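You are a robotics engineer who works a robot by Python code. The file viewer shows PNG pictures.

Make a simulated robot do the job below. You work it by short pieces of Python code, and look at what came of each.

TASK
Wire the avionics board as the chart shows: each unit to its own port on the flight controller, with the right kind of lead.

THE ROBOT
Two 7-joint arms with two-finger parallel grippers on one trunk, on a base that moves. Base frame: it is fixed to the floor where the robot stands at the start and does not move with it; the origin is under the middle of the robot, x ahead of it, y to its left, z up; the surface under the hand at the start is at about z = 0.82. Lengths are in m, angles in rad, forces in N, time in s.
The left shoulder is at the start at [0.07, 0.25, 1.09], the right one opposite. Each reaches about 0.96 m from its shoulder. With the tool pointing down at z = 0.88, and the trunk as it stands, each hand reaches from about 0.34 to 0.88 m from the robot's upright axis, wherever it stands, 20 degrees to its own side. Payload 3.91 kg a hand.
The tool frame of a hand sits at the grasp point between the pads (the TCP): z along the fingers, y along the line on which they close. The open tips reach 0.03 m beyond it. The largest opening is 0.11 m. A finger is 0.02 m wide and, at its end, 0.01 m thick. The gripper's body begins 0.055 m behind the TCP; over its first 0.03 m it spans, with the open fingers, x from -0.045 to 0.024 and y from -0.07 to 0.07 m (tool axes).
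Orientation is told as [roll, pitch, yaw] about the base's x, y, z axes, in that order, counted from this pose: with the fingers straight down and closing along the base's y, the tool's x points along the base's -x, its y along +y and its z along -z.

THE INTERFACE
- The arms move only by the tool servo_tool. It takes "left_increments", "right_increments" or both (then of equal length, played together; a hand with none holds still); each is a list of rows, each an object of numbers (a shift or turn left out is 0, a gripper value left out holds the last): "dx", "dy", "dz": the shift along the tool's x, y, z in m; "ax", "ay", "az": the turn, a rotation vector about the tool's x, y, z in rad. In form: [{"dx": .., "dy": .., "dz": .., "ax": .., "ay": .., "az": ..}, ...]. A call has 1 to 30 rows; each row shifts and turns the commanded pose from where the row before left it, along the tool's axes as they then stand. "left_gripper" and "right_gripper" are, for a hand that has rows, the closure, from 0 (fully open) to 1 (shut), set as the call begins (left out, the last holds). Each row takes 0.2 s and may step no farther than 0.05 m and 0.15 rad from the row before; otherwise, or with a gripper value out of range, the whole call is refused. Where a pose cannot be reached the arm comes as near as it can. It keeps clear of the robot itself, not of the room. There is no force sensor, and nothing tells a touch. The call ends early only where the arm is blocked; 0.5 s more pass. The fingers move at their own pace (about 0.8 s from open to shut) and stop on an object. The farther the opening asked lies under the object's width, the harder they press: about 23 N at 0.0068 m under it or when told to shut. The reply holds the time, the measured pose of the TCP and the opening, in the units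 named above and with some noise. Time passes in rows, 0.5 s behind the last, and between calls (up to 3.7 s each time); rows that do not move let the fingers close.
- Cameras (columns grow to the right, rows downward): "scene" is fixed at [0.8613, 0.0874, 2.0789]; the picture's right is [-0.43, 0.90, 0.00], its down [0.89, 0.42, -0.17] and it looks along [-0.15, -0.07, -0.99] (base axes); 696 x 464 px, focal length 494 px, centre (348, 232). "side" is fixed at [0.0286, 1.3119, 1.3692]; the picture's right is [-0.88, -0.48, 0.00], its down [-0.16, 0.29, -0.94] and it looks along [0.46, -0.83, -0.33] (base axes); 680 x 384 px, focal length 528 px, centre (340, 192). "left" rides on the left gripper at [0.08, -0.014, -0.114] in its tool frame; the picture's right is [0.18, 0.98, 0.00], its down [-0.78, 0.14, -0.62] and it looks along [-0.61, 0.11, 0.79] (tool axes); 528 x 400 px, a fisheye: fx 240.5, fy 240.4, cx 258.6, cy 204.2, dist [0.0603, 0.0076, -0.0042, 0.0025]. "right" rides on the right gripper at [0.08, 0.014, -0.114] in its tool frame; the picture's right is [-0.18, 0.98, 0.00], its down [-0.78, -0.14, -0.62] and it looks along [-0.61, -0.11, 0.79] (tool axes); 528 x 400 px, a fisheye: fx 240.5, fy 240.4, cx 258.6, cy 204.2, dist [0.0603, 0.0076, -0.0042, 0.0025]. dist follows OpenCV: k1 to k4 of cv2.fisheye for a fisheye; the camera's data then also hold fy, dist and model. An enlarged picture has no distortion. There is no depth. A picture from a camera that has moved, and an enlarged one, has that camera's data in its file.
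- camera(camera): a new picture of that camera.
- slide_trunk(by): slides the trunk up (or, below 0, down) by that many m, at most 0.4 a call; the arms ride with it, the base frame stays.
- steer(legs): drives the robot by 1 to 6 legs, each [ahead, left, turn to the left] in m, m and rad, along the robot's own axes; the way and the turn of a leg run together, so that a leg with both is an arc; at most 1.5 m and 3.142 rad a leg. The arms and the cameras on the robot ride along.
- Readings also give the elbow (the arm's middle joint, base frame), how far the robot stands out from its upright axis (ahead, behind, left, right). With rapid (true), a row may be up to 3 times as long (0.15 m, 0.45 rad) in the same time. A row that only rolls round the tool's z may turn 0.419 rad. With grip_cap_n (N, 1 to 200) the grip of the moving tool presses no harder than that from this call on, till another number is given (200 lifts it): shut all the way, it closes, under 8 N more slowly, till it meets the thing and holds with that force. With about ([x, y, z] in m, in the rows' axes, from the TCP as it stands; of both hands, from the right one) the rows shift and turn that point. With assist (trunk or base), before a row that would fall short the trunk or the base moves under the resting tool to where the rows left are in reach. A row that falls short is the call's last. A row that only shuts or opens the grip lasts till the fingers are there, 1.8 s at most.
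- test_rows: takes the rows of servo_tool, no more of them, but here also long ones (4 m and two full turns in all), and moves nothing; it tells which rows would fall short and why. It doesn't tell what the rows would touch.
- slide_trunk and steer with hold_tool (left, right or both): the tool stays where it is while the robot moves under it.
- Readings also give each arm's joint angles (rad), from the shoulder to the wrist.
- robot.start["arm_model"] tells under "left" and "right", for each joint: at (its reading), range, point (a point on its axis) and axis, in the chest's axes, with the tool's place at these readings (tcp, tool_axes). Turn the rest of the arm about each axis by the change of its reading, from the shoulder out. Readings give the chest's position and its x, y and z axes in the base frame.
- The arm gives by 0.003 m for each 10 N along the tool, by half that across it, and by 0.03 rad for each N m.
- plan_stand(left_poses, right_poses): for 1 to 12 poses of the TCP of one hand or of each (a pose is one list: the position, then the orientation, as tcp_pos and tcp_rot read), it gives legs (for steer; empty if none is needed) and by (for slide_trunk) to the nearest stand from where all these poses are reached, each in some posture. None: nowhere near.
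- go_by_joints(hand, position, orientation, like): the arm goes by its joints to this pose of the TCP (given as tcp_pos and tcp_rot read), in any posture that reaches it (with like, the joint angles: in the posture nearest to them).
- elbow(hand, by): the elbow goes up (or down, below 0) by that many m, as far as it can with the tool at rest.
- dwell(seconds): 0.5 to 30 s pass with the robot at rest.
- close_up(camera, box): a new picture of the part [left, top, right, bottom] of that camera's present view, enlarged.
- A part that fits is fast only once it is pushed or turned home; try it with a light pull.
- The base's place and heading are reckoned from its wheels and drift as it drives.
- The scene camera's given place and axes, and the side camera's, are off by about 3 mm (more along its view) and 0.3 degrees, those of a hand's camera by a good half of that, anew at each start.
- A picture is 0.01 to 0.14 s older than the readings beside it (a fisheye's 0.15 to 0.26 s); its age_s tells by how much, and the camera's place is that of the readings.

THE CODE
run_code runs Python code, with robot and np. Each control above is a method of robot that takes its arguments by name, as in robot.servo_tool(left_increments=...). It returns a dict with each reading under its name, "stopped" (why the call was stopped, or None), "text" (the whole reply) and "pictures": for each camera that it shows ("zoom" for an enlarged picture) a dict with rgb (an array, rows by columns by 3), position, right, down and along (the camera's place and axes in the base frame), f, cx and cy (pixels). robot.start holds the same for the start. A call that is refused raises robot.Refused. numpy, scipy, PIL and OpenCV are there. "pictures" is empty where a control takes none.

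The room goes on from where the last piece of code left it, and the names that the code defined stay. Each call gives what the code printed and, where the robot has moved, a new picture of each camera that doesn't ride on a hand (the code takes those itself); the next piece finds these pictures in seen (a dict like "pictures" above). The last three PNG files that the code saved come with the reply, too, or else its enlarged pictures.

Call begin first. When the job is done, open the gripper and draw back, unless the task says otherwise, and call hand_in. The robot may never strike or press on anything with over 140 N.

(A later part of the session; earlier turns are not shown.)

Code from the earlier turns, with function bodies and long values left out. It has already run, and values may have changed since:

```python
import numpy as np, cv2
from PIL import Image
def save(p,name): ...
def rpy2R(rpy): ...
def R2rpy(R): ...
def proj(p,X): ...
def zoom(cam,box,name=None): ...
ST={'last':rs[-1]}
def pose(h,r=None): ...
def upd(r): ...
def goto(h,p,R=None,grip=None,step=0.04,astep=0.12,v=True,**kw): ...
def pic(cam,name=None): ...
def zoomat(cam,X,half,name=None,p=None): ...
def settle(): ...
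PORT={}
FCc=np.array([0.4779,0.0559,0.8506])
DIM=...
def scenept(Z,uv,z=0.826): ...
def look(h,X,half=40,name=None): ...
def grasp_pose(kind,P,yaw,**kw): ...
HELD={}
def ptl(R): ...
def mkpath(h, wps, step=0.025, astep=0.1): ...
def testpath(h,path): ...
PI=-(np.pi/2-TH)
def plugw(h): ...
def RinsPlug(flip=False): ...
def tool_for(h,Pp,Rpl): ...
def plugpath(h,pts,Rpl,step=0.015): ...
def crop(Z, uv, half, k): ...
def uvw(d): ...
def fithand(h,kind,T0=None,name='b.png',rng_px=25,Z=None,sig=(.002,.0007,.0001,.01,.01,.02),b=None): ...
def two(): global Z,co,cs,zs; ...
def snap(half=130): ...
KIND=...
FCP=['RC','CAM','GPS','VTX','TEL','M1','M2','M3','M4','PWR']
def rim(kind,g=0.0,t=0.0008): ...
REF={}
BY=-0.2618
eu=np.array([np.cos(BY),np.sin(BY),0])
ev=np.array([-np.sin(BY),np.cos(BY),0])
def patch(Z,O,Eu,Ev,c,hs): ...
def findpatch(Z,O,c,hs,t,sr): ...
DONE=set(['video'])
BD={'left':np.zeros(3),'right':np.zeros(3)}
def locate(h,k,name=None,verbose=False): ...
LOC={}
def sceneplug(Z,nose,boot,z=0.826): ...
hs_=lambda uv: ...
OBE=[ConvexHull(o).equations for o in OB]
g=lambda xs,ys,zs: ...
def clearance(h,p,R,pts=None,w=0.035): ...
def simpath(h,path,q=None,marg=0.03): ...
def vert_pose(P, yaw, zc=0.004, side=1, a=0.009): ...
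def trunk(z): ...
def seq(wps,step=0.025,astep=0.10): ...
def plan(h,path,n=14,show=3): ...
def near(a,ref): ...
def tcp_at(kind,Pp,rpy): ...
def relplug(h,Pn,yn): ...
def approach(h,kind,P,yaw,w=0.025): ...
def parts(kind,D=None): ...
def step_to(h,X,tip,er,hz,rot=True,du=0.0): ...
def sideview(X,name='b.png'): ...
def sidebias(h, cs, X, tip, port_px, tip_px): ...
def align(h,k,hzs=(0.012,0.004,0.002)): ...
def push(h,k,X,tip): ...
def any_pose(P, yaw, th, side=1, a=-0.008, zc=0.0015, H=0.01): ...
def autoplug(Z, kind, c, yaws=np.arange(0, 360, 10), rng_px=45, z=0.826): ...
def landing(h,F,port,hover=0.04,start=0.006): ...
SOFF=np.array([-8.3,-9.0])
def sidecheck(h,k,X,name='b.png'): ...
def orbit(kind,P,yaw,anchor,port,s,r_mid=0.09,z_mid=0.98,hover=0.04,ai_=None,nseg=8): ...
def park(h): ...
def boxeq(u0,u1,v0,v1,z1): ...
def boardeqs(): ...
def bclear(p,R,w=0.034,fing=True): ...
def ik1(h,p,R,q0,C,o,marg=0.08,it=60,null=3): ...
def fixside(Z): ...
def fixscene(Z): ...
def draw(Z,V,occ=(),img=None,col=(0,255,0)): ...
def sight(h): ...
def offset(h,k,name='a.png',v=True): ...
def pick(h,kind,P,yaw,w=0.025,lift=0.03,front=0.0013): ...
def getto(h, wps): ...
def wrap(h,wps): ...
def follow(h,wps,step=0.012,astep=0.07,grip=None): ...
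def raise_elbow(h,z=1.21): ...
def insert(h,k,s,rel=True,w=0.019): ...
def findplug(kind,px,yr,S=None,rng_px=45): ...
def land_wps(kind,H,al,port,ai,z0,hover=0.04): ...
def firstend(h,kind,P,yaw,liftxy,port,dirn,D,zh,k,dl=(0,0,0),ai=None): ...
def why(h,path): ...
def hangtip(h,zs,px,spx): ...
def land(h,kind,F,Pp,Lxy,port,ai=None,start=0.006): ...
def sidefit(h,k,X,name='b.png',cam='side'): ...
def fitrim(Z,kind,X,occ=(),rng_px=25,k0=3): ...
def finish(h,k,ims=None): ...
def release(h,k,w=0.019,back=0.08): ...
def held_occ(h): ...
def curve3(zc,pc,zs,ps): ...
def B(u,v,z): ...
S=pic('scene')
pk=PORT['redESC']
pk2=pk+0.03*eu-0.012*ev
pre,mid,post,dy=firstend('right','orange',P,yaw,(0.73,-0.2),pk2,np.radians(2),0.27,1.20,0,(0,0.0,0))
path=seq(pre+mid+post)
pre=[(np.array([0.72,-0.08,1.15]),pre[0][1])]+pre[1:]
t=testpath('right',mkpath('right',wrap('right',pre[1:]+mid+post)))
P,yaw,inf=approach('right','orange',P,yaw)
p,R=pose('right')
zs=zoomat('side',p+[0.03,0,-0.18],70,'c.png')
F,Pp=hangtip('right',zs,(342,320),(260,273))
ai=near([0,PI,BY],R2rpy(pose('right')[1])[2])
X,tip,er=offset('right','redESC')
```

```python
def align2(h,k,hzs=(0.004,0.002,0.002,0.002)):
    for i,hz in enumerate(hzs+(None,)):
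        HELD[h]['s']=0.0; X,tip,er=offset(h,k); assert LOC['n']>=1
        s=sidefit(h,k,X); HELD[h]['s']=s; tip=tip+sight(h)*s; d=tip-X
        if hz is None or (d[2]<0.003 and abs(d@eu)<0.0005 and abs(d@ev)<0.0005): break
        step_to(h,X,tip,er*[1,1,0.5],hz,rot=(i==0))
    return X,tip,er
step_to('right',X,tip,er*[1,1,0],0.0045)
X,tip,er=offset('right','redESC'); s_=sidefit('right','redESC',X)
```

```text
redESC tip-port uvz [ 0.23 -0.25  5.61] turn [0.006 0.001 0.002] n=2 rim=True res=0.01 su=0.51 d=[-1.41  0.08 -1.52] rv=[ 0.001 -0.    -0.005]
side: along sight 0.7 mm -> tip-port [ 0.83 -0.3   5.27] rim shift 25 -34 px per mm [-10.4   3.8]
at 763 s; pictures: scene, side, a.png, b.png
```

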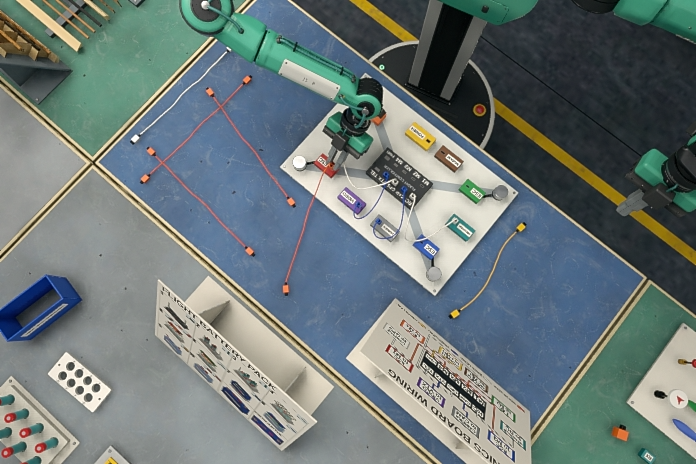

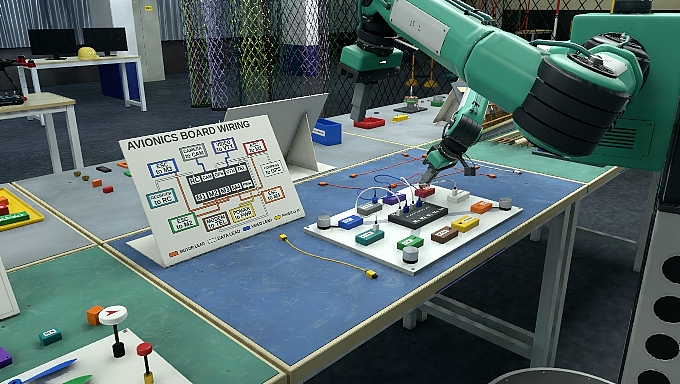

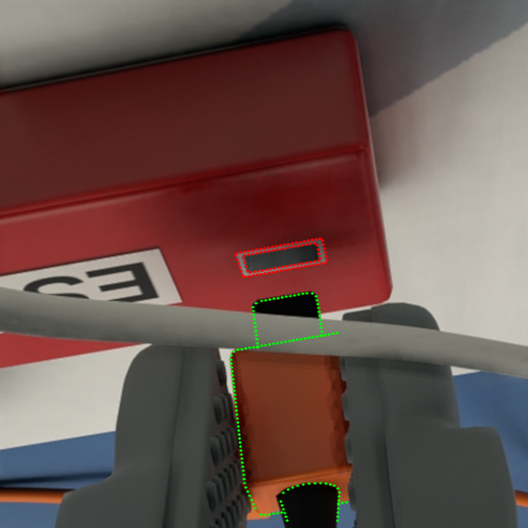

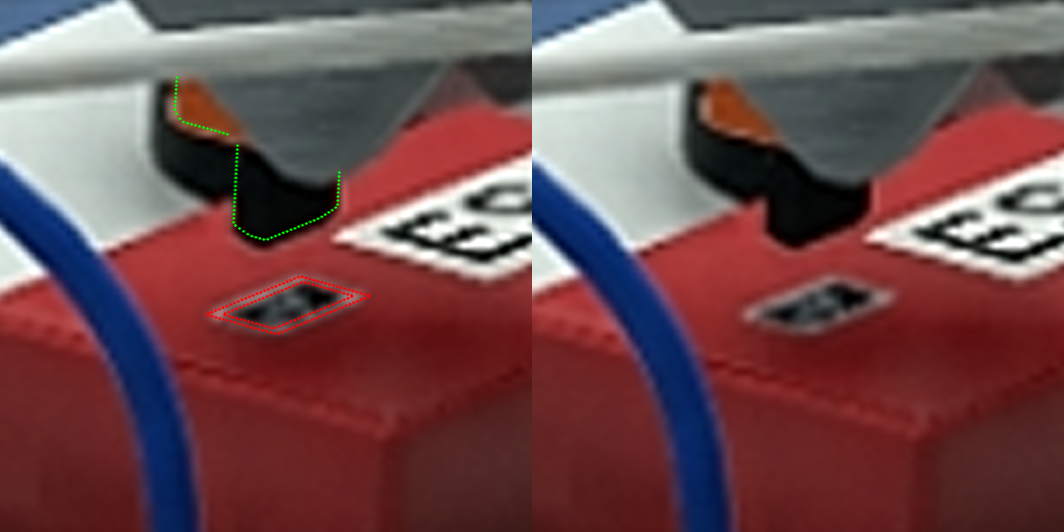

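```python
_locate0=locate
def locate(h,k,name=None,verbose=False):
    try: return _locate0(h,k,name)
    except (ValueError,np.linalg.LinAlgError) as e:
        ref=REF['FC' if k in FCP else k]; pc=ref['ports'][k]; X=ref['O']+eu*pc[0]+ev*pc[1]+BD[h]
        Z=look(h,X,42); LOC.update(img=Z['rgb'],Zs=[Z],n=0,su=9,rim=False,res=0)
        return X,np.zeros(3),'NOTHING SEEN (reading only)'
X,tip,er=align2('right','redESC'); Image.open('b.png').save('c.png')
ok=push('right','redESC',X,tip); print(ok)
zs=zoomat('side',X+[0,0,0.01],30); save(crop(zs,proj(zs,X+[0,0,0.008])+SOFF,45,5),'b.png')
```

```text
redESC tip-port uvz [ 0.51 -0.31  5.41] turn [ 0.006  0.001 -0.001] n=2 rim=True res=0.02 su=0.51 d=[-1.7   0.13 -1.31] rv=[ 0.002 -0.001 -0.009]
side: along sight 0.3 mm -> tip-port [ 0.77 -0.33  5.26] rim shift 21 -32 px per mm [-10.4   3.8]
redESC tip-port uvz [0.35 0.24 4.74] turn [ 0.006  0.001 -0.001] n=2 rim=True res=0.02 su=0.52 d=[-1.57 -0.32 -0.55] rv=[ 0.002 -0.001 -0.009]
side: along sight 0.4 mm -> tip-port [0.7  0.21 4.54] rim shift 18 -19 px per mm [-10.4   3.8]
redESC tip-port uvz [-2.34  0.24  2.29] turn [0.006 0.001 0.004] n=2 rim=True res=0.00 su=0.41 d=[-1.31 -1.27 -0.29] rv=[ 0.001 -0.    -0.004]
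side: along sight 1.9 mm -> tip-port [-0.69  0.09  1.35] rim shift 25 -43 px per mm [-10.4   3.8]
redESC tip-port uvz [-1.57 -0.11  3.28] turn [0.006 0.001 0.   ] n=2 rim=True res=0.01 su=0.53 d=[-1.08 -1.59  0.81] rv=[ 0.002 -0.    -0.007]
side: along sight 0.3 mm -> tip-port [-1.31 -0.13  3.13] rim shift 12 6 px per mm [-10.4   3.8]
no patches
redESC tip-port uvz [-0.89  0.26  3.1 ] turn [0.006 0.001 0.007] n=1 rim=True res=0.00 su=2.81 d=[-0.06 -0.58 -0.  ] rv=[0. 0. 0.]
side: along sight 2.8 mm -> tip-port [1.54 0.06 1.71] rim shift 36 -6 px per mm [-10.4   3.8]
no patches
redESC tip-port uvz [ 0.94 -0.15 -2.62] turn [-0.     0.004  0.009] n=1 rim=True res=0.00 su=2.92 d=[-0.13 -0.44 -0.03] rv=[0. 0. 0.]
no patches
redESC tip-port uvz [ 0.89 -1.22 -9.97] turn [0.007 0.015 0.011] NOTHING SEEN (reading only)
no patches
redESC tip-port uvz [ 0.8  -1.   -9.91] turn [0.001 0.001 0.007] NOTHING SEEN (reading only)
depth pressed -9.42, under pull -9.41 mm [-30.35, 0.53, 20.16] 0.3
True
at 772 s; pictures: scene, side, c.png, a.png, b.png
```

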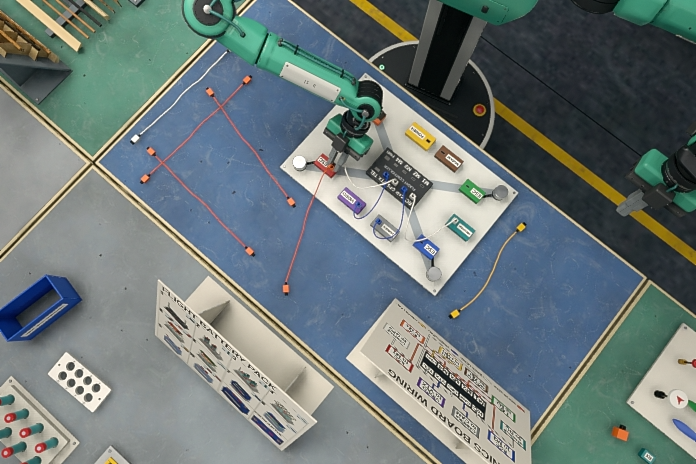

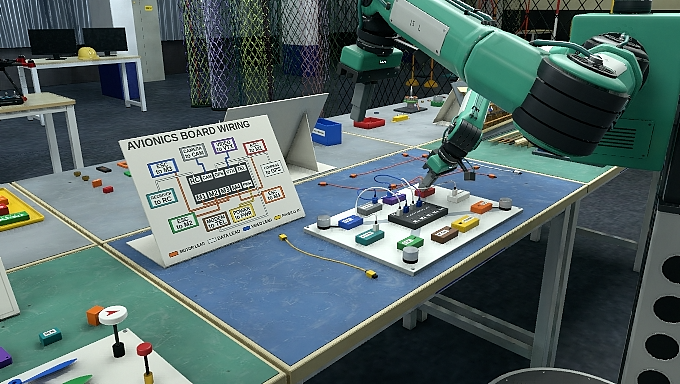

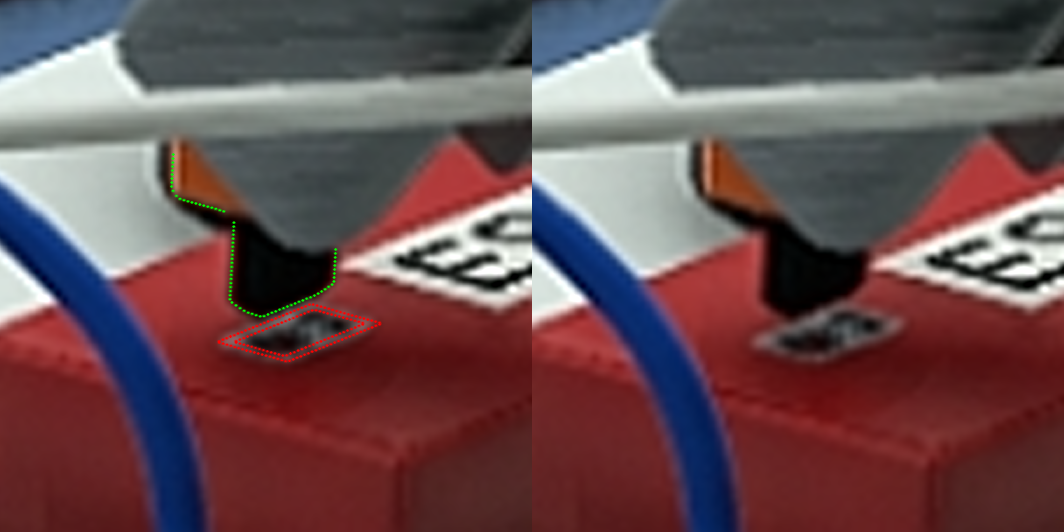

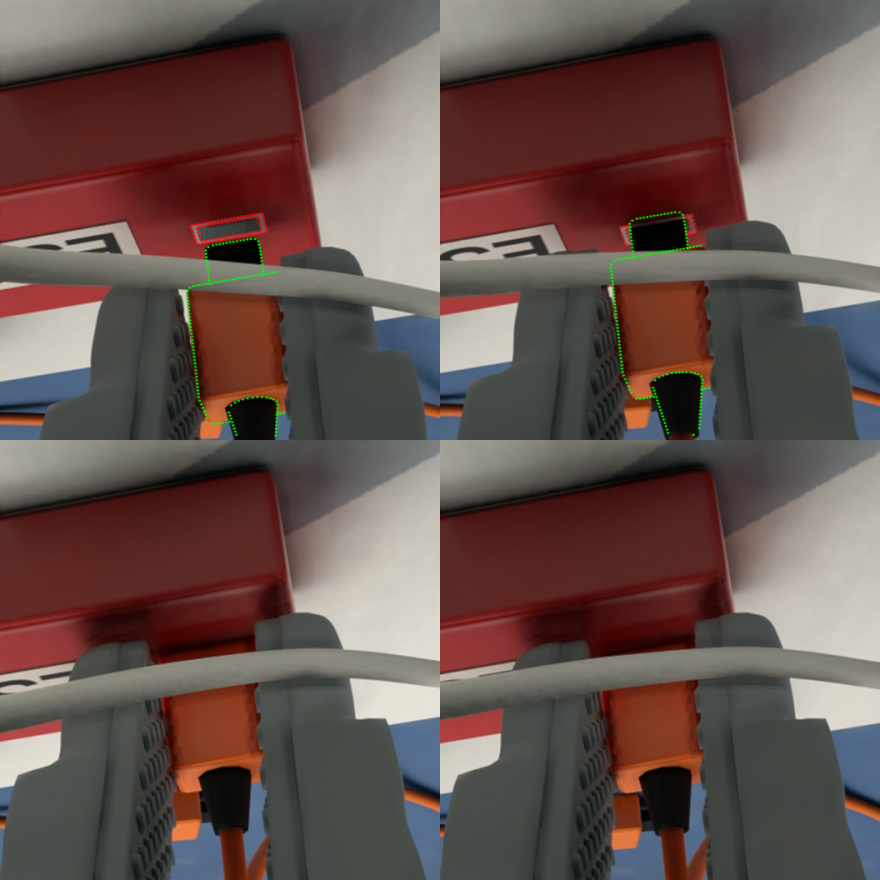

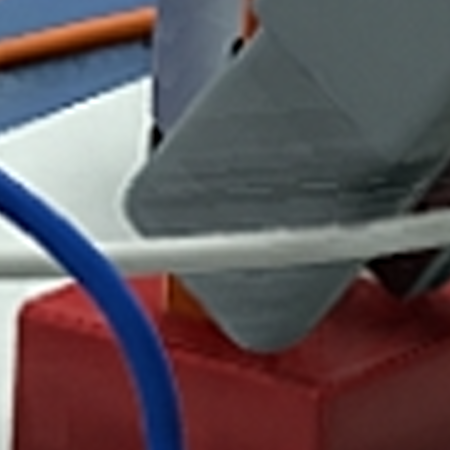

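```python
import inspect
try:
    release('right','redESC')
except Exception as e:
    import traceback; traceback.print_exc()
print(pose('right'),ST['last']['right_width'],DONE)
```

```text
seated: gap 0.15 mm turn [ 0.007  0.003 -0.002] {'n': 81, 'inl': 0.81, 'med': 0.3} n=1 rim=False res=0.00 su=2.74 d=[-1.03 -1.49 -0.2 ] rv=[ 0. -0. -0.]
(array([ 0.4703, -0.0968,  0.9909]), array([[-0.7896,  0.2597,  0.5559],
       [ 0.2177,  0.9657, -0.1419],
       [-0.5737,  0.009 , -0.819 ]])) 0.0193 {'RC', 'video', 'camera', 'compass', 'CAM', 'receiver', 'GPS', 'redESC', 'VTX'}
at 775 s; pictures: scene, side, b.png
```

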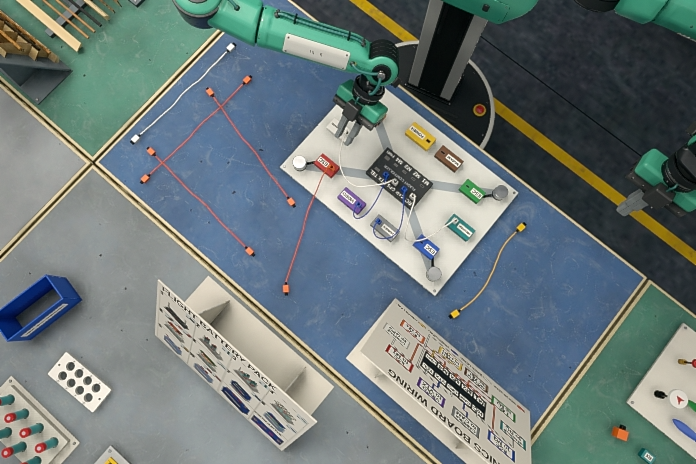

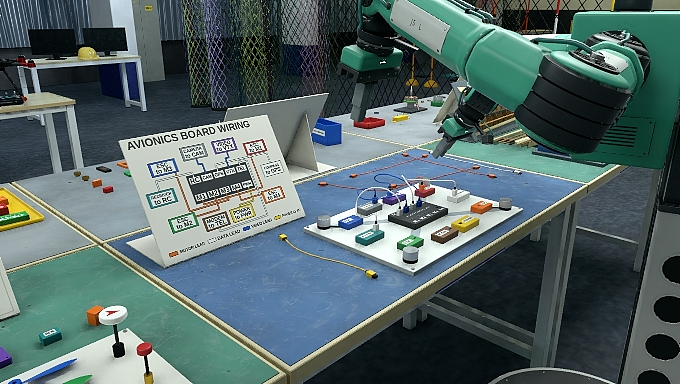

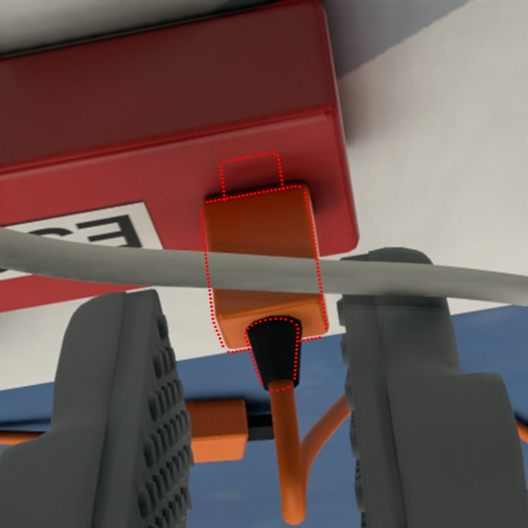

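```python
print({k:np.round(v,3) for k,v in PORT.items()})
S=pic('scene')
P,yaw=findplug('orange' if 'orange' in DIM else KIND['M1'],(286,289),(-10,50),S)
print(KIND['M1'],DIM)
kind=KIND['M1']
for s in (1,-1):
    pre,mid,post,df,dy=orbit(kind,P,yaw,PORT['redESC'],PORT['M1'],s=s,r_mid=0.12,z_mid=1.0,hover=0.05)
    print(s,df,dy,'clear',clearance('right',*grasp_pose(kind,P,yaw)))
    res=plan('right',seq(pre+mid+post),show=2)
    if not res: why('right',seq(pre+mid+post))
zoom('scene',[270,90,530,310],'c.png')
```

```text
{'blueESC': array([0.608, 0.175, 0.85 ]), 'camera': array([0.607, 0.055, 0.85 ]), 'video': array([ 0.591, -0.007,  0.85 ]), 'redESC': array([ 0.532, -0.112,  0.85 ]), 'compass': array([ 0.432, -0.116,  0.85 ]), 'orangeESC': array([ 0.348, -0.063,  0.85 ]), 'power': array([0.356, 0.082, 0.85 ]), 'modem': array([0.368, 0.13 , 0.85 ]), 'greenESC': array([0.424, 0.223, 0.85 ]), 'receiver': array([0.524, 0.228, 0.85 ]), 'RC': array([0.512, 0.107, 0.851]), 'CAM': array([0.505, 0.079, 0.851]), 'GPS': array([0.497, 0.051, 0.851]), 'VTX': array([0.49 , 0.023, 0.851]), 'TEL': array([ 0.482, -0.005,  0.851]), 'M1': array([0.473, 0.117, 0.851]), 'M2': array([0.466, 0.089, 0.851]), 'M3': array([0.459, 0.061, 0.851]), 'M4': array([0.451, 0.033, 0.851]), 'PWR': array([0.444, 0.005, 0.851])}
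orange [ 0.864  -0.0797  0.826 ] 26
orange {'white': {'L': 0.01788, 'W': 0.01385, 'H': 0.0097, 'nl': 0.0079, 'nw': 0.0107, 'nh': 0.0038}, 'orange': {'L': 0.01788, 'W': 0.01385, 'H': 0.0097, 'nl': 0.0079, 'nw': 0.0077, 'nh': 0.0029}, 'yellow': {'L': 0.01788, 'W': 0.01385, 'H': 0.011, 'nl': 0.0079, 'nw': 0.01, 'nh': 0.006}, 'blue': {'L': 0.01788, 'W': 0.01385, 'H': 0.01, 'nl': 0.0079, 'nw': 0.0048, 'nh': 0.0048}}
1 99 139 clear 0.08058327201675164
start [ 1.84  0.31 -2.37  1.28 -2.35  0.22  1.45] {'ok': True, 'margin': np.float64(0.23), 'elbow': np.float64(1.12), 'clear': np.float64(0.081), 'q': array([ 1.42, -0.15, -2.04,  1.72, -2.28,  1.56, -0.82])}
start [ 1.53  0.47 -1.79  1.28 -2.19  0.5   0.81] {'ok': True, 'margin': np.float64(0.23), 'elbow': np.float64(1.11), 'clear': np.float64(0.081), 'q': array([ 1.42, -0.15, -2.04,  1.72, -2.28,  1.56, -0.82])}
-1 -261 -221 clear 0.08058327201675164
start [ 1.75  0.38 -2.19  1.28  0.93 -0.31 -1.98] {'ok': True, 'margin': np.float64(0.07), 'elbow': np.float64(1.13), 'clear': np.float64(0.081), 'q': array([ 1.41, -0.15, -2.03,  1.72,  0.85, -1.57,  2.31])}
start [ 1.21  0.45 -1.23  1.28  0.83 -0.75 -2.67] {'ok': True, 'margin': np.float64(0.07), 'elbow': np.float64(1.1), 'clear': np.float64(0.081), 'q': array([ 1.41, -0.15, -2.03,  1.72,  0.85, -1.57,  2.31])}
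at 775 s; pictures: a.png, c.png
```

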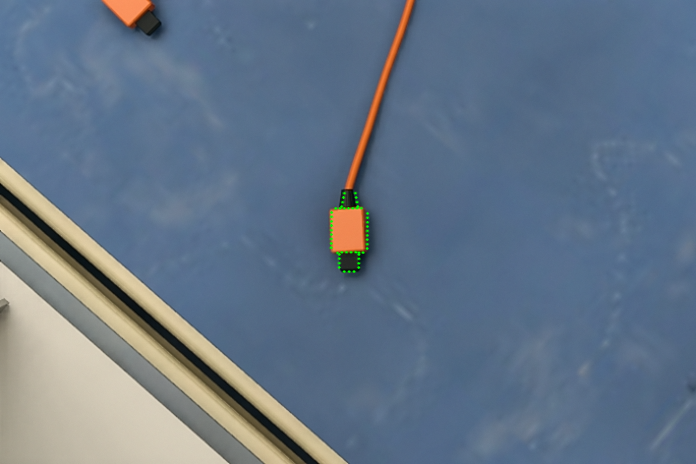

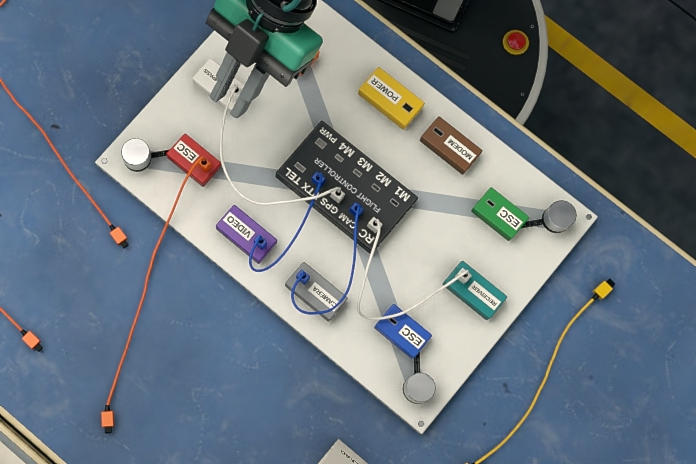

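```python
h='right'
pre,mid,post,df,dy=orbit(kind,P,yaw,PORT['redESC'],PORT['M1'],s=1,r_mid=0.2,z_mid=1.02,hover=0.06)
pre=[(pre[0][0]+[-0.05,0,0.1],pre[0][1])]+pre
print(pre[0])
getto(h,pre+mid+post)
P,yaw,inf=approach(h,kind,P,yaw)
```

```text
(array([ 0.7856, -0.0936,  1.1475]), array([ 0.    ,  0.9599, -2.6878]))
start [ 1.57  0.58 -1.57  1.53 -2.17  0.76  0.76] {'ok': True, 'margin': np.float64(0.23), 'elbow': np.float64(1.1), 'clear': np.float64(0.081), 'q': array([ 1.43, -0.16, -2.04,  1.72, -2.27,  1.55, -0.82])}
right joints [ 1.58  0.59 -1.58  1.55 -2.17  0.77  0.76] err mm [0.5 1.4 0.5] elbow [0.4166, -0.4524, 1.2586]
hover [ 0.8628 -0.0819  0.8265] 0.502 {'n': 140, 'inl': 0.92, 'med': 0.29, 'tilt': [-0.0, 0.0]}
at 782 s; pictures: scene, side, a.png
```

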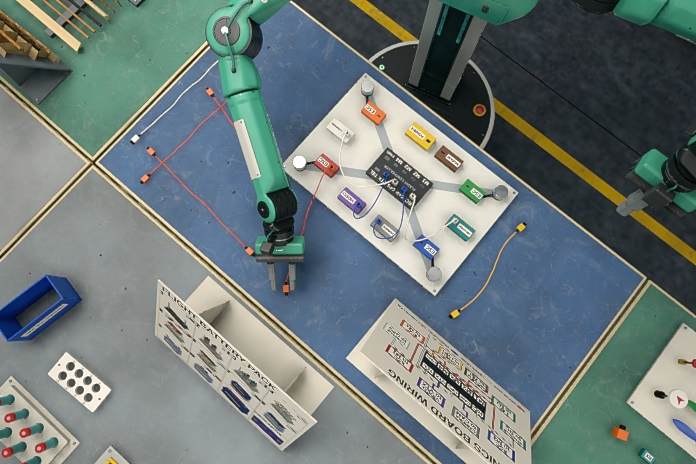

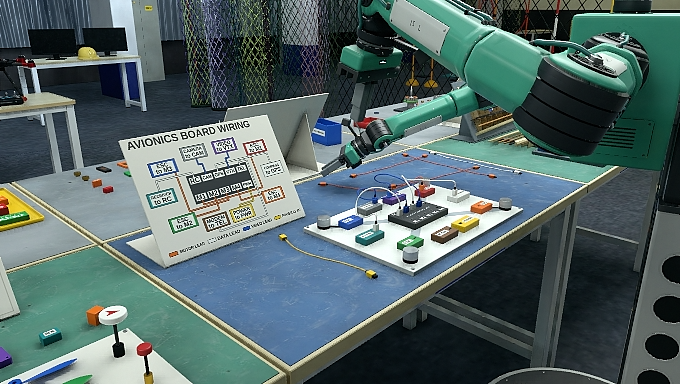

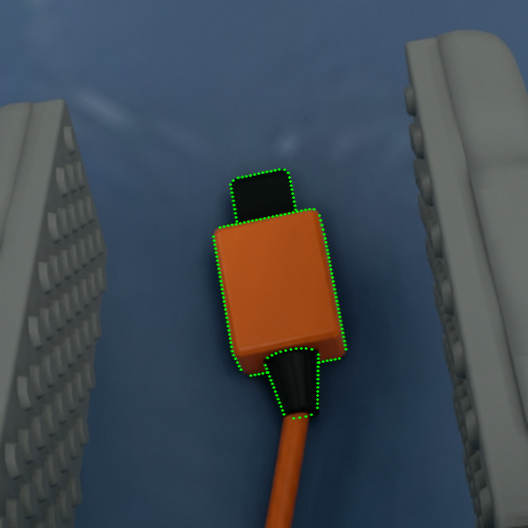

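```python
P,yaw=pick(h,kind,P,yaw,front=0.0009)
follow(h,mid[:6]); settle()
zoom('side',[300,110,530,280],'c.png')
```

```text
low [ 0.8625 -0.0805  0.8269] 0.505 {'n': 157, 'inl': 0.85, 'med': 0.3, 'tilt': [-0.0, 0.0]}
  tcp in plug [-31.29   1.26  21.29] a at contact depth -30.73 0.84
  tcp in plug [-31.86  -0.79  20.4 ] a at contact depth -31.74 0.85
  tcp in plug [-32.2   -0.65  19.54] a at contact depth -32.50 0.84
  tcp in plug [-31.89  -0.83  19.22] a at contact depth -32.35 0.85
width 0.0132
in hand {'n': 94, 'inl': 0.93, 'med': 0.34, 'tcp_in_plug': [-32.68, 0.01, 20.13], 'rot': [0.002, -0.001, 0.012]} 0.0132
free-range fit [-32.28, 0.1, 19.41]
right at [0.5221 0.1085 1.0256] err mm [ 0.8 -3.9 -1.4] rot err [-0.001 -0.002  0.003] q [ 1.82 -0.14 -1.96  1.62 -1.7   1.5  -0.75] w 0.0132
at 801 s; pictures: scene, side, a.png, b.png, c.png
```

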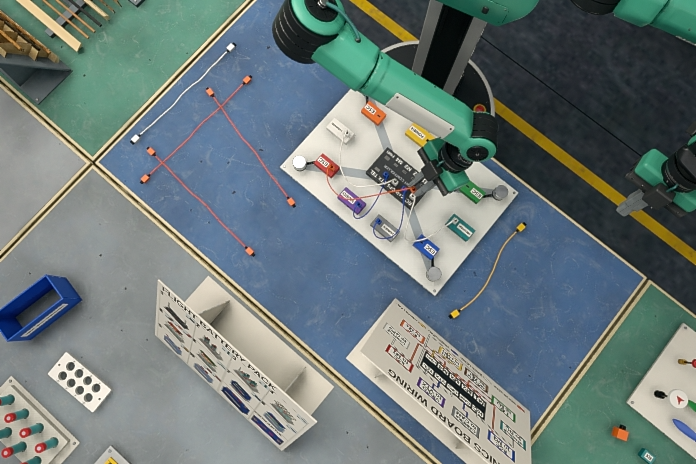

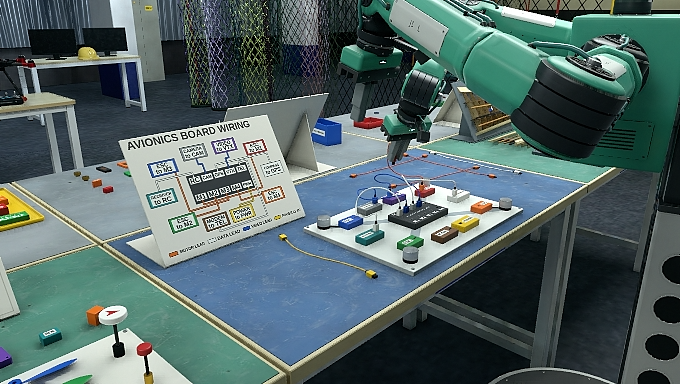

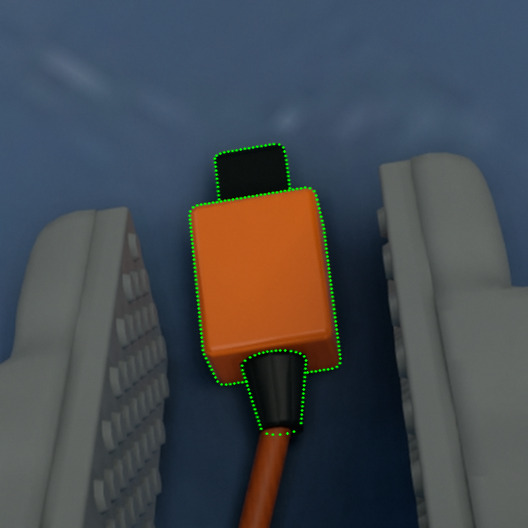

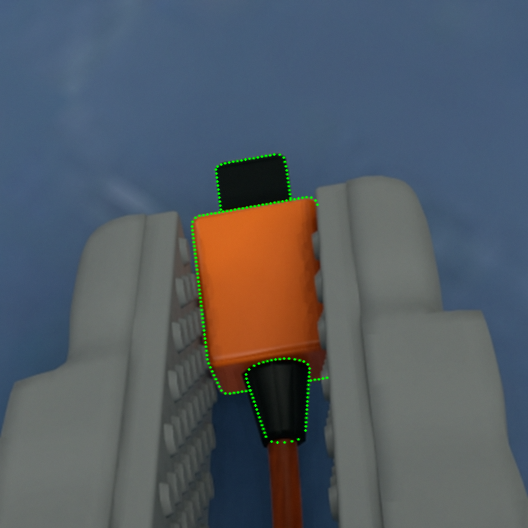

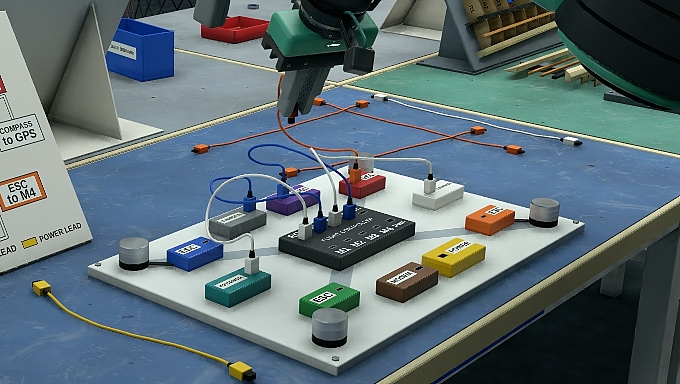

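```python
follow(h,mid[6:],0.008); settle()
T,inf=fithand(h,kind,b=HELD[h]['b'],name=None); print(inf); HELD[h]['T']=T
X,tip,er=align(h,'M1',(0.025,0.012,0.004,0.003))
s=sidefit(h,'M1',X)
zoom('side',[300,130,530,280],'c.png')
```

```text
right at [0.452  0.1245 0.9434] err mm [-0.7  1.9  1.2] rot err [-0.    -0.    -0.005] q [ 1.71 -0.22 -2.09  1.81 -2.02  1.44 -0.72] w 0.0132
{'n': 94, 'inl': 0.87, 'med': 0.51, 'tcp_in_plug': [-32.74, 0.09, 20.14], 'rot': [0.006, -0.006, 0.009]}
M1 tip-port uvz [-0.94  3.19 52.4 ] turn [ 0.007 -0.008  0.009] n=10 rim=True res=0.32 su=0.12 d=[-1.63 -1.69  0.16] rv=[-0.001 -0.001 -0.002]
M1 tip-port uvz [ 0.71  0.15 25.34] turn [-0.006  0.002 -0.   ] n=10 rim=True res=0.35 su=0.11 d=[-0.71 -2.68 -0.25] rv=[-0.    -0.001 -0.001]
M1 tip-port uvz [ 0.87 -0.55 12.21] turn [ 0.004  0.004 -0.   ] n=10 rim=True res=0.39 su=0.11 d=[-0.89 -0.37 -0.42] rv=[ 0.    -0.002 -0.003]
M1 tip-port uvz [-0.42  0.24  4.18] turn [-0.004 -0.002 -0.001] n=10 rim=True res=0.39 su=0.11 d=[-1.54 -1.41 -0.25] rv=[-0.002 -0.001 -0.001]
M1 tip-port uvz [ 0.   -0.44  3.01] turn [-0.004 -0.002 -0.   ] n=9 rim=True res=0.40 su=0.13 d=[-0.25 -1.73 -0.89] rv=[-0.001 -0.001 -0.001]
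side: along sight 0.4 mm -> tip-port [ 0.35 -0.47  2.81] rim shift 23 -18 px per mm [-11.9   3.8]
at 808 s; pictures: scene, side, a.png, b.png, c.png
```

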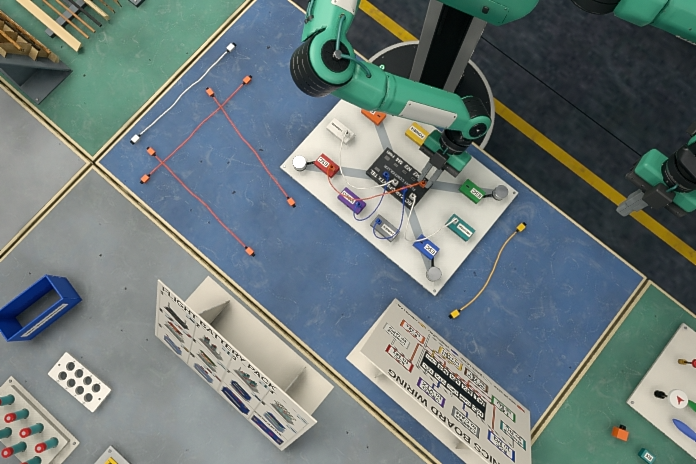

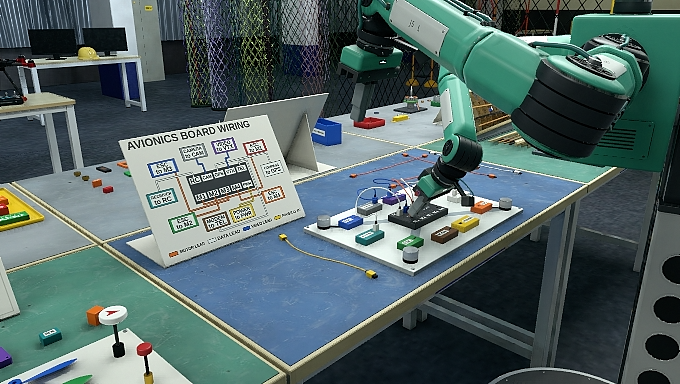

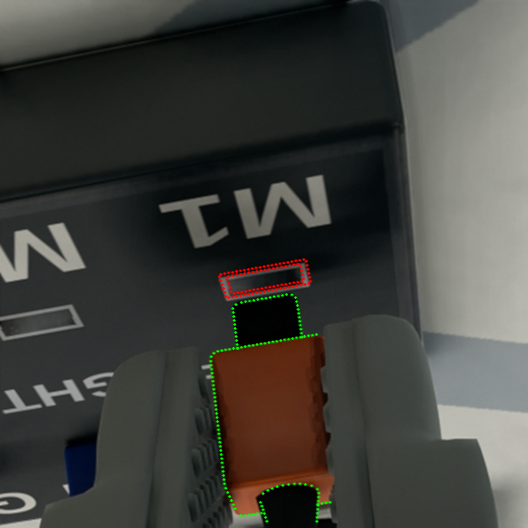

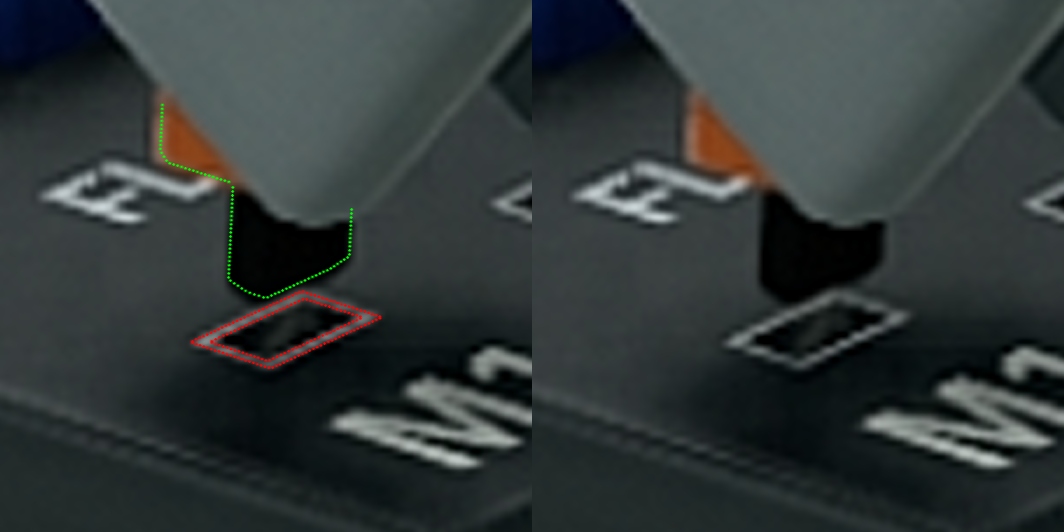

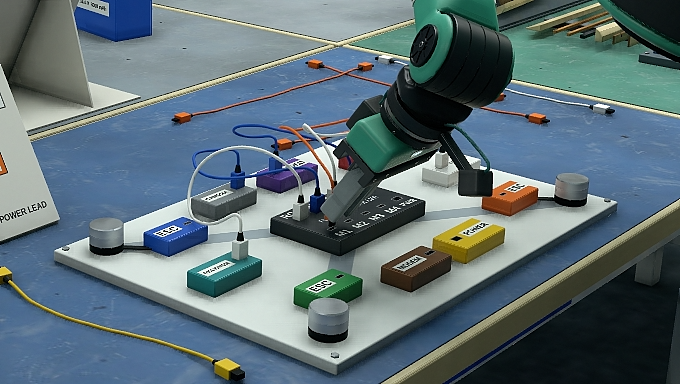

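```python
ok=insert(h,'M1',0.0003,w=0.019)
zoom('scene',[270,90,530,310],'c.png')
```

```text
M1 tip-port uvz [ 0.31 -0.47  2.83] turn [-0.004 -0.002 -0.   ] n=9 rim=True res=0.40 su=0.13 d=[-0.3  -1.72 -0.85] rv=[-0.001 -0.001 -0.001]
M1 tip-port uvz [ 0.11 -0.1  -1.96] turn [-0.002  0.009  0.   ] n=9 rim=True res=0.44 su=0.12 d=[-0.68 -1.28  0.37] rv=[-0.001 -0.004 -0.001]
M1 tip-port uvz [ 0.28  0.25 -8.09] turn [0.005 0.016 0.003] n=8 rim=False res=0.03 su=0.13 d=[-0.99 -1.25 -0.32] rv=[-0.004 -0.001 -0.002]
M1 tip-port uvz [ 0.13  0.33 -7.95] turn [-0.003 -0.007  0.   ] n=8 rim=False res=0.02 su=0.13 d=[-2.15 -1.43  0.75] rv=[-0.001 -0.001 -0.   ]
depth pressed -7.95, under pull -7.89 mm [-32.17, -0.08, 20.16] 0.54
holds: True
seated: gap 0.59 mm turn [0.004 0.001 0.013] {'n': 82, 'inl': 0.91, 'med': 0.25} n=9 rim=False res=0.03 su=0.13 d=[-1.24 -2.16  0.42] rv=[-0.001 -0.    -0.001]
at 818 s; pictures: scene, side, a.png, b.png, c.png
```

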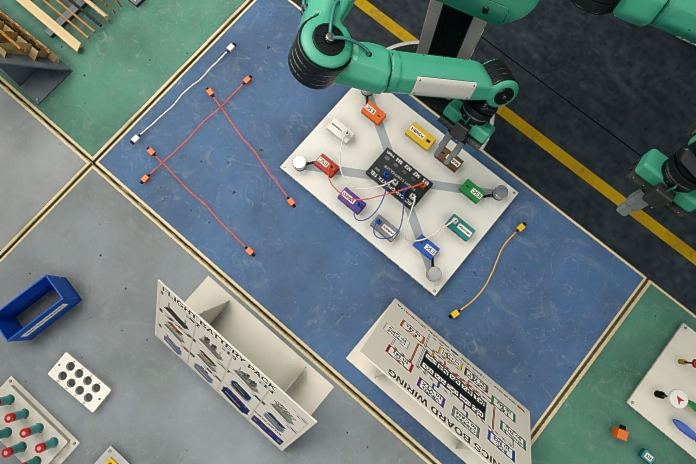

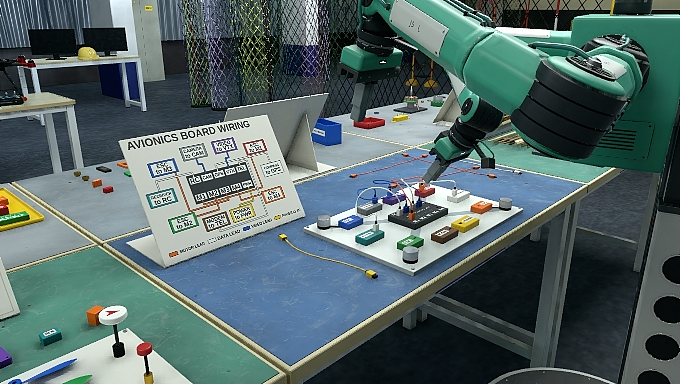

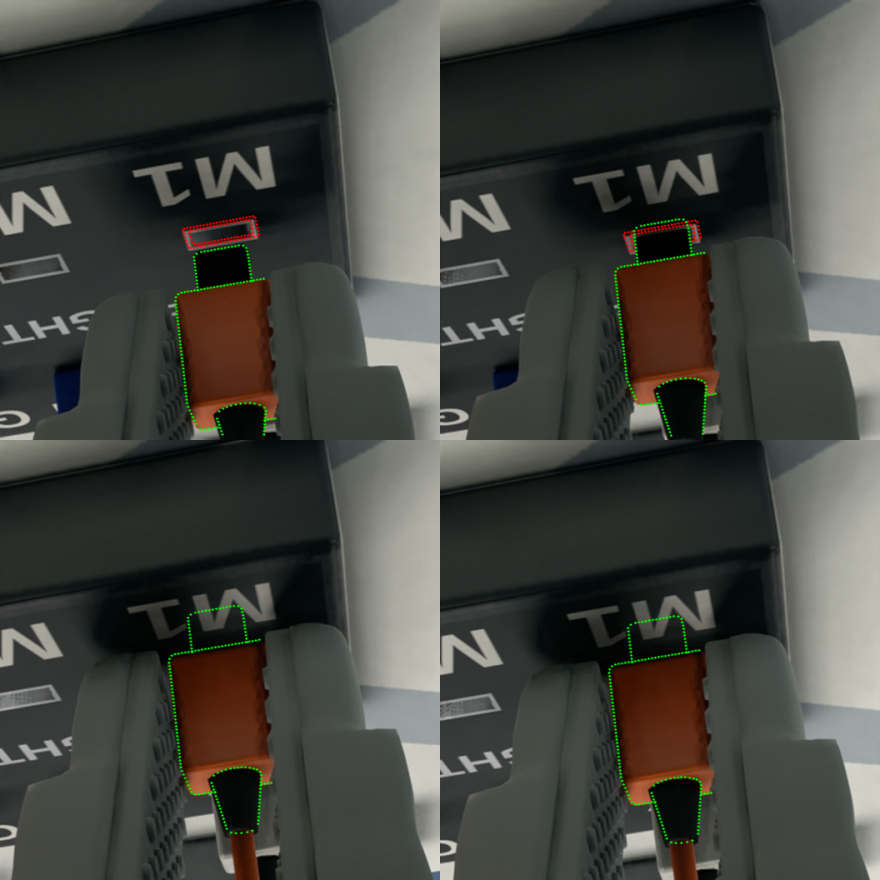

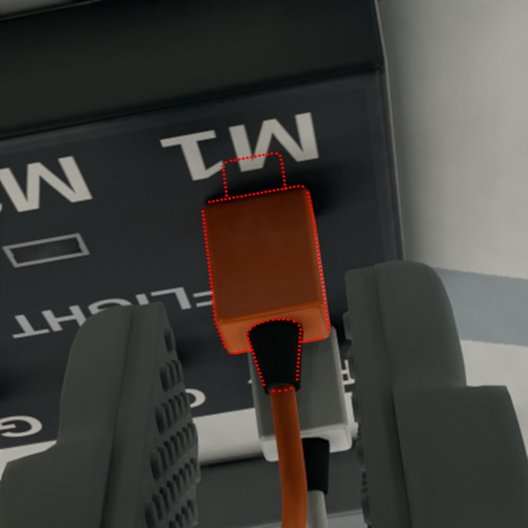

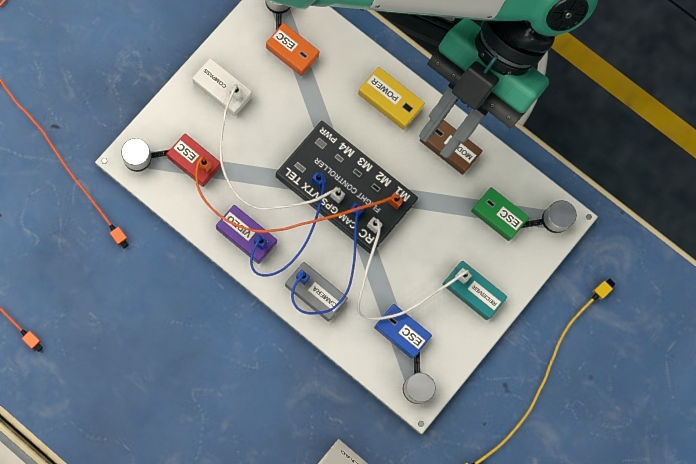

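```python
print(pk, F, Pp, F-Pp)
for n in ['zh','Lxy','D','dirn']:
    print(n,globals().get(n))
S=pic('scene')
for px in [(640,280),(530,440),(350,355),(398,300),(529,412),(470,462),(215,277),(160,282),(332,390),(280,450),(98,162),(225,35),(434,294),(517,192),(366,73),(280,167)]:
    print(px,scenept(S,px))
print(OBE if len(str(OBE))<100 else len(OBE))
zoomat('side',PORT['blueESC']+[-0.03,0,0.03],60,'a.png')
zoomat('scene',PORT['blueESC']+[-0.03,0,0.03],50,'b.png')
```

```text
[ 0.5317 -0.1115  0.8501] [ 0.8488 -0.1505  0.882 ] [ 0.8253 -0.1219  1.1979] [ 0.0235 -0.0286 -0.3158]
zh None
Lxy None
D None
dirn [0.7317 0.6816 0.    ]
(640, 280) [0.4516 0.7147 0.826 ]
(530, 440) [0.9273 0.6063 0.826 ]
(350, 355) [0.9337 0.1316 0.826 ]
(398, 300) [0.7605 0.1828 0.826 ]
(529, 412) [0.8687 0.5802 0.826 ]
(470, 462) [1.0347 0.4958 0.826 ]
(215, 277) [ 0.9071 -0.2596  0.826 ]
(160, 282) [ 0.978  -0.3791  0.826 ]
(332, 390) [1.0275 0.1276 0.826 ]
(280, 450) [1.2051 0.0754 0.826 ]
(98, 162) [ 0.7721 -0.681   0.826 ]
(225, 35) [ 0.3051 -0.5497  0.826 ]
(434, 294) [0.7079 0.2584 0.826 ]
(517, 192) [0.3727 0.3474 0.826 ]
(366, 73) [ 0.2398 -0.15    0.826 ]
(280, 167) [ 0.578  -0.2415  0.826 ]
2
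at 818 s; pictures: a.png, b.png
```

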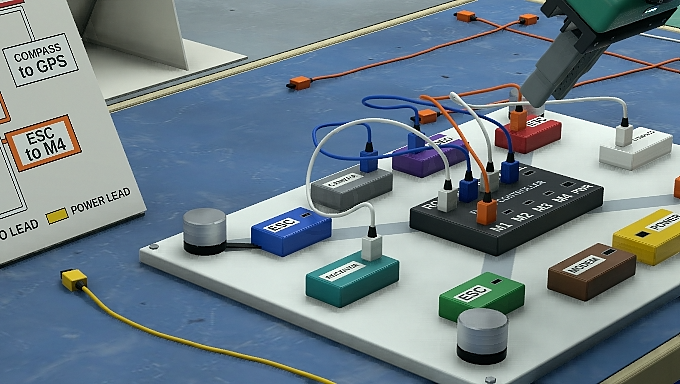

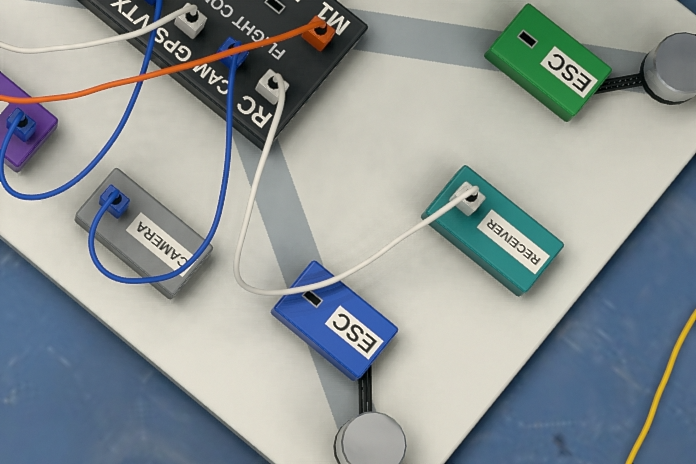

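```python
print(uvw(PORT['greenESC']-FCc),uvw(PORT['blueESC']-FCc))
S=pic('scene')
P2,y2=findplug('orange',(250,251),(45,95),S)
P3,y3=findplug('orange',(292,202),(40,85),S)
print(bclear(*grasp_pose('orange',P3,y3)),clearance('right',*grasp_pose('orange',P2,y2)))
g_=PORT['greenESC']
for (P,yaw,lx) in [(P2,y2,(0.72,-0.42)),(P3,y3,(0.55,-0.38))]:
  for dirn in (1.0,):
    for dl in [(0,0,0),(0,0,0.8)]:
      for k in (0,1):
        pre,mid,post,dy=firstend('right','orange',P,yaw,lx,g_,dirn,0.33,1.2,k,dl)
        print(P,dirn,dl,k,dy,mid[-1][0]); res=plan('right',seq(pre+mid+post),show=1)
        if not res: why('right',seq(pre+mid+post))
```

```text
[-95.34 147.78  -0.5 ] [ 94.66 148.22  -0.5 ]
orange [ 0.8135 -0.2021  0.826 ] 72
orange [ 0.654  -0.1644  0.826 ] 61
-0.0025 0.05930371927759115
[ 0.8135 -0.2021  0.826 ] 1.0 (0, 0, 0) 0 93 [0.5816 0.5066 1.2316]
   [ 1.5   0.67 -1.63  0.98 -0.85  1.06 -1.17] {'ok': False, 'at': '56/93', 'q': array([ 1.96, -0.37, -1.72,  0.85, -1.52,  1.67, -1.4 ])} [0.6217 0.2383 1.2311]
   [ 1.42  0.67 -1.45  0.98 -1.    1.12 -1.13] {'ok': False, 'at': '56/93', 'q': array([ 1.96, -0.37, -1.72,  0.85, -1.52,  1.67, -1.4 ])} [0.6217 0.2383 1.2311]
[ 0.8135 -0.2021  0.826 ] 1.0 (0, 0, 0) 1 453 [0.5816 0.5066 1.2316]
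   [ 1.36  0.66 -1.32  0.98 -1.1   1.16 -1.1 ] {'ok': False, 'at': '40/125', 'q': array([ 1.68,  0.6 , -1.54,  0.85, -1.53,  1.88, -2.97])} [ 0.7344 -0.3877  1.1578]
   [ 1.59  0.66 -1.83  0.98 -0.68  1.01 -1.24] {'ok': False, 'at': '40/125', 'q': array([ 1.68,  0.6 , -1.54,  0.85, -1.53,  1.88, -2.97])} [ 0.7344 -0.3877  1.1578]
[ 0.8135 -0.2021  0.826 ] 1.0 (0, 0, 0.8) 0 93 [0.5839 0.49   1.2316]
   [ 1.51  0.67 -1.64  0.98 -0.85  1.06 -1.18] {'ok': False, 'at': '59/93', 'q': array([ 1.98, -0.33, -1.72,  0.98, -1.51,  1.36, -2.  ])} [0.6134 0.2932 1.2313]
   [ 1.42  0.67 -1.45  0.98 -1.01  1.12 -1.12] {'ok': False, 'at': '59/93', 'q': array([ 1.98, -0.33, -1.72,  0.98, -1.51,  1.36, -2.  ])} [0.6134 0.2932 1.2313]
[ 0.8135 -0.2021  0.826 ] 1.0 (0, 0, 0.8) 1 453 [0.5839 0.49   1.2316]
   [ 1.44  0.67 -1.5   0.98 -0.96  1.1  -1.14] {'ok': False, 'at': '40/134', 'q': array([ 1.8 ,  0.54, -1.93,  0.8 , -1.22,  1.75, -2.97])} [ 0.7374 -0.3809  1.1425]
   [ 1.31  0.65 -1.21  0.98 -1.19  1.2  -1.08] {'ok': False, 'at': '40/134', 'q': array([ 1.8 ,  0.54, -1.93,  0.8 , -1.22,  1.75, -2.97])} [ 0.7374 -0.3809  1.1425]
[ 0.654  -0.1644  0.826 ] 1.0 (0, 0, 0) 0 104 [0.5816 0.5066 1.2316]
   [ 0.92  0.94 -0.88  1.82 -1.62  1.07 -0.39] {'ok': False, 'at': '54/91', 'q': array([ 2.15, -0.35, -1.91,  1.06, -1.22,  1.56, -1.23])} [0.572  0.2357 1.2311]
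   [ 0.8   0.86 -0.69  1.82 -1.7   1.19 -0.4 ] {'ok': False, 'at': '54/91', 'q': array([ 2.15, -0.35, -1.91,  1.06, -1.22,  1.56, -1.23])} [0.572  0.2357 1.2311]
[ 0.654  -0.1644  0.826 ] 1.0 (0, 0, 0) 1 464 [0.5816 0.5066 1.2316]
   [ 1.4   1.04 -1.52  1.82 -1.39  0.77 -0.41] {'ok': False, 'at': '46/127', 'q': array([ 2.12,  0.98, -2.  ,  1.72, -1.25,  1.67, -2.94])} [ 0.5581 -0.3629  1.1918]
   [ 0.85  0.9  -0.78  1.82 -1.66  1.13 -0.39] {'ok': False, 'at': '46/127', 'q': array([ 2.12,  0.98, -2.  ,  1.72, -1.25,  1.67, -2.94])} [ 0.5581 -0.3629  1.1918]
[ 0.654  -0.1644  0.826 ] 1.0 (0, 0, 0.8) 0 104 [0.5839 0.49   1.2316]
   [ 1.38  1.04 -1.5   1.82 -1.4   0.78 -0.41] {'ok': False, 'at': '59/92', 'q': array([ 2.01, -0.37, -1.7 ,  1.04, -1.52,  1.37, -1.89])} [0.5771 0.316  1.2313]
   [ 1.3   1.04 -1.39  1.82 -1.44  0.82 -0.4 ] {'ok': False, 'at': '59/92', 'q': array([ 2.01, -0.37, -1.7 ,  1.04, -1.52,  1.37, -1.89])} [0.5771 0.316  1.2313]
[ 0.654  -0.1644  0.826 ] 1.0 (0, 0, 0.8) 1 464 [0.5839 0.49   1.2316]
   [ 1.29  1.03 -1.37  1.82 -1.45  0.83 -0.4 ] {'ok': False, 'at': '46/135', 'q': array([ 2.09,  0.96, -2.  ,  1.71, -1.25,  1.67, -2.95])} [ 0.5611 -0.3565  1.1775]
   [ 1.87  0.97 -2.15  1.82 -1.06  0.5  -0.57] {'ok': False, 'at': '46/135', 'q': array([ 2.09,  0.96, -2.  ,  1.71, -1.25,  1.67, -2.95])} [ 0.5611 -0.3565  1.1775]
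at 818 s; pictures: a.png
```

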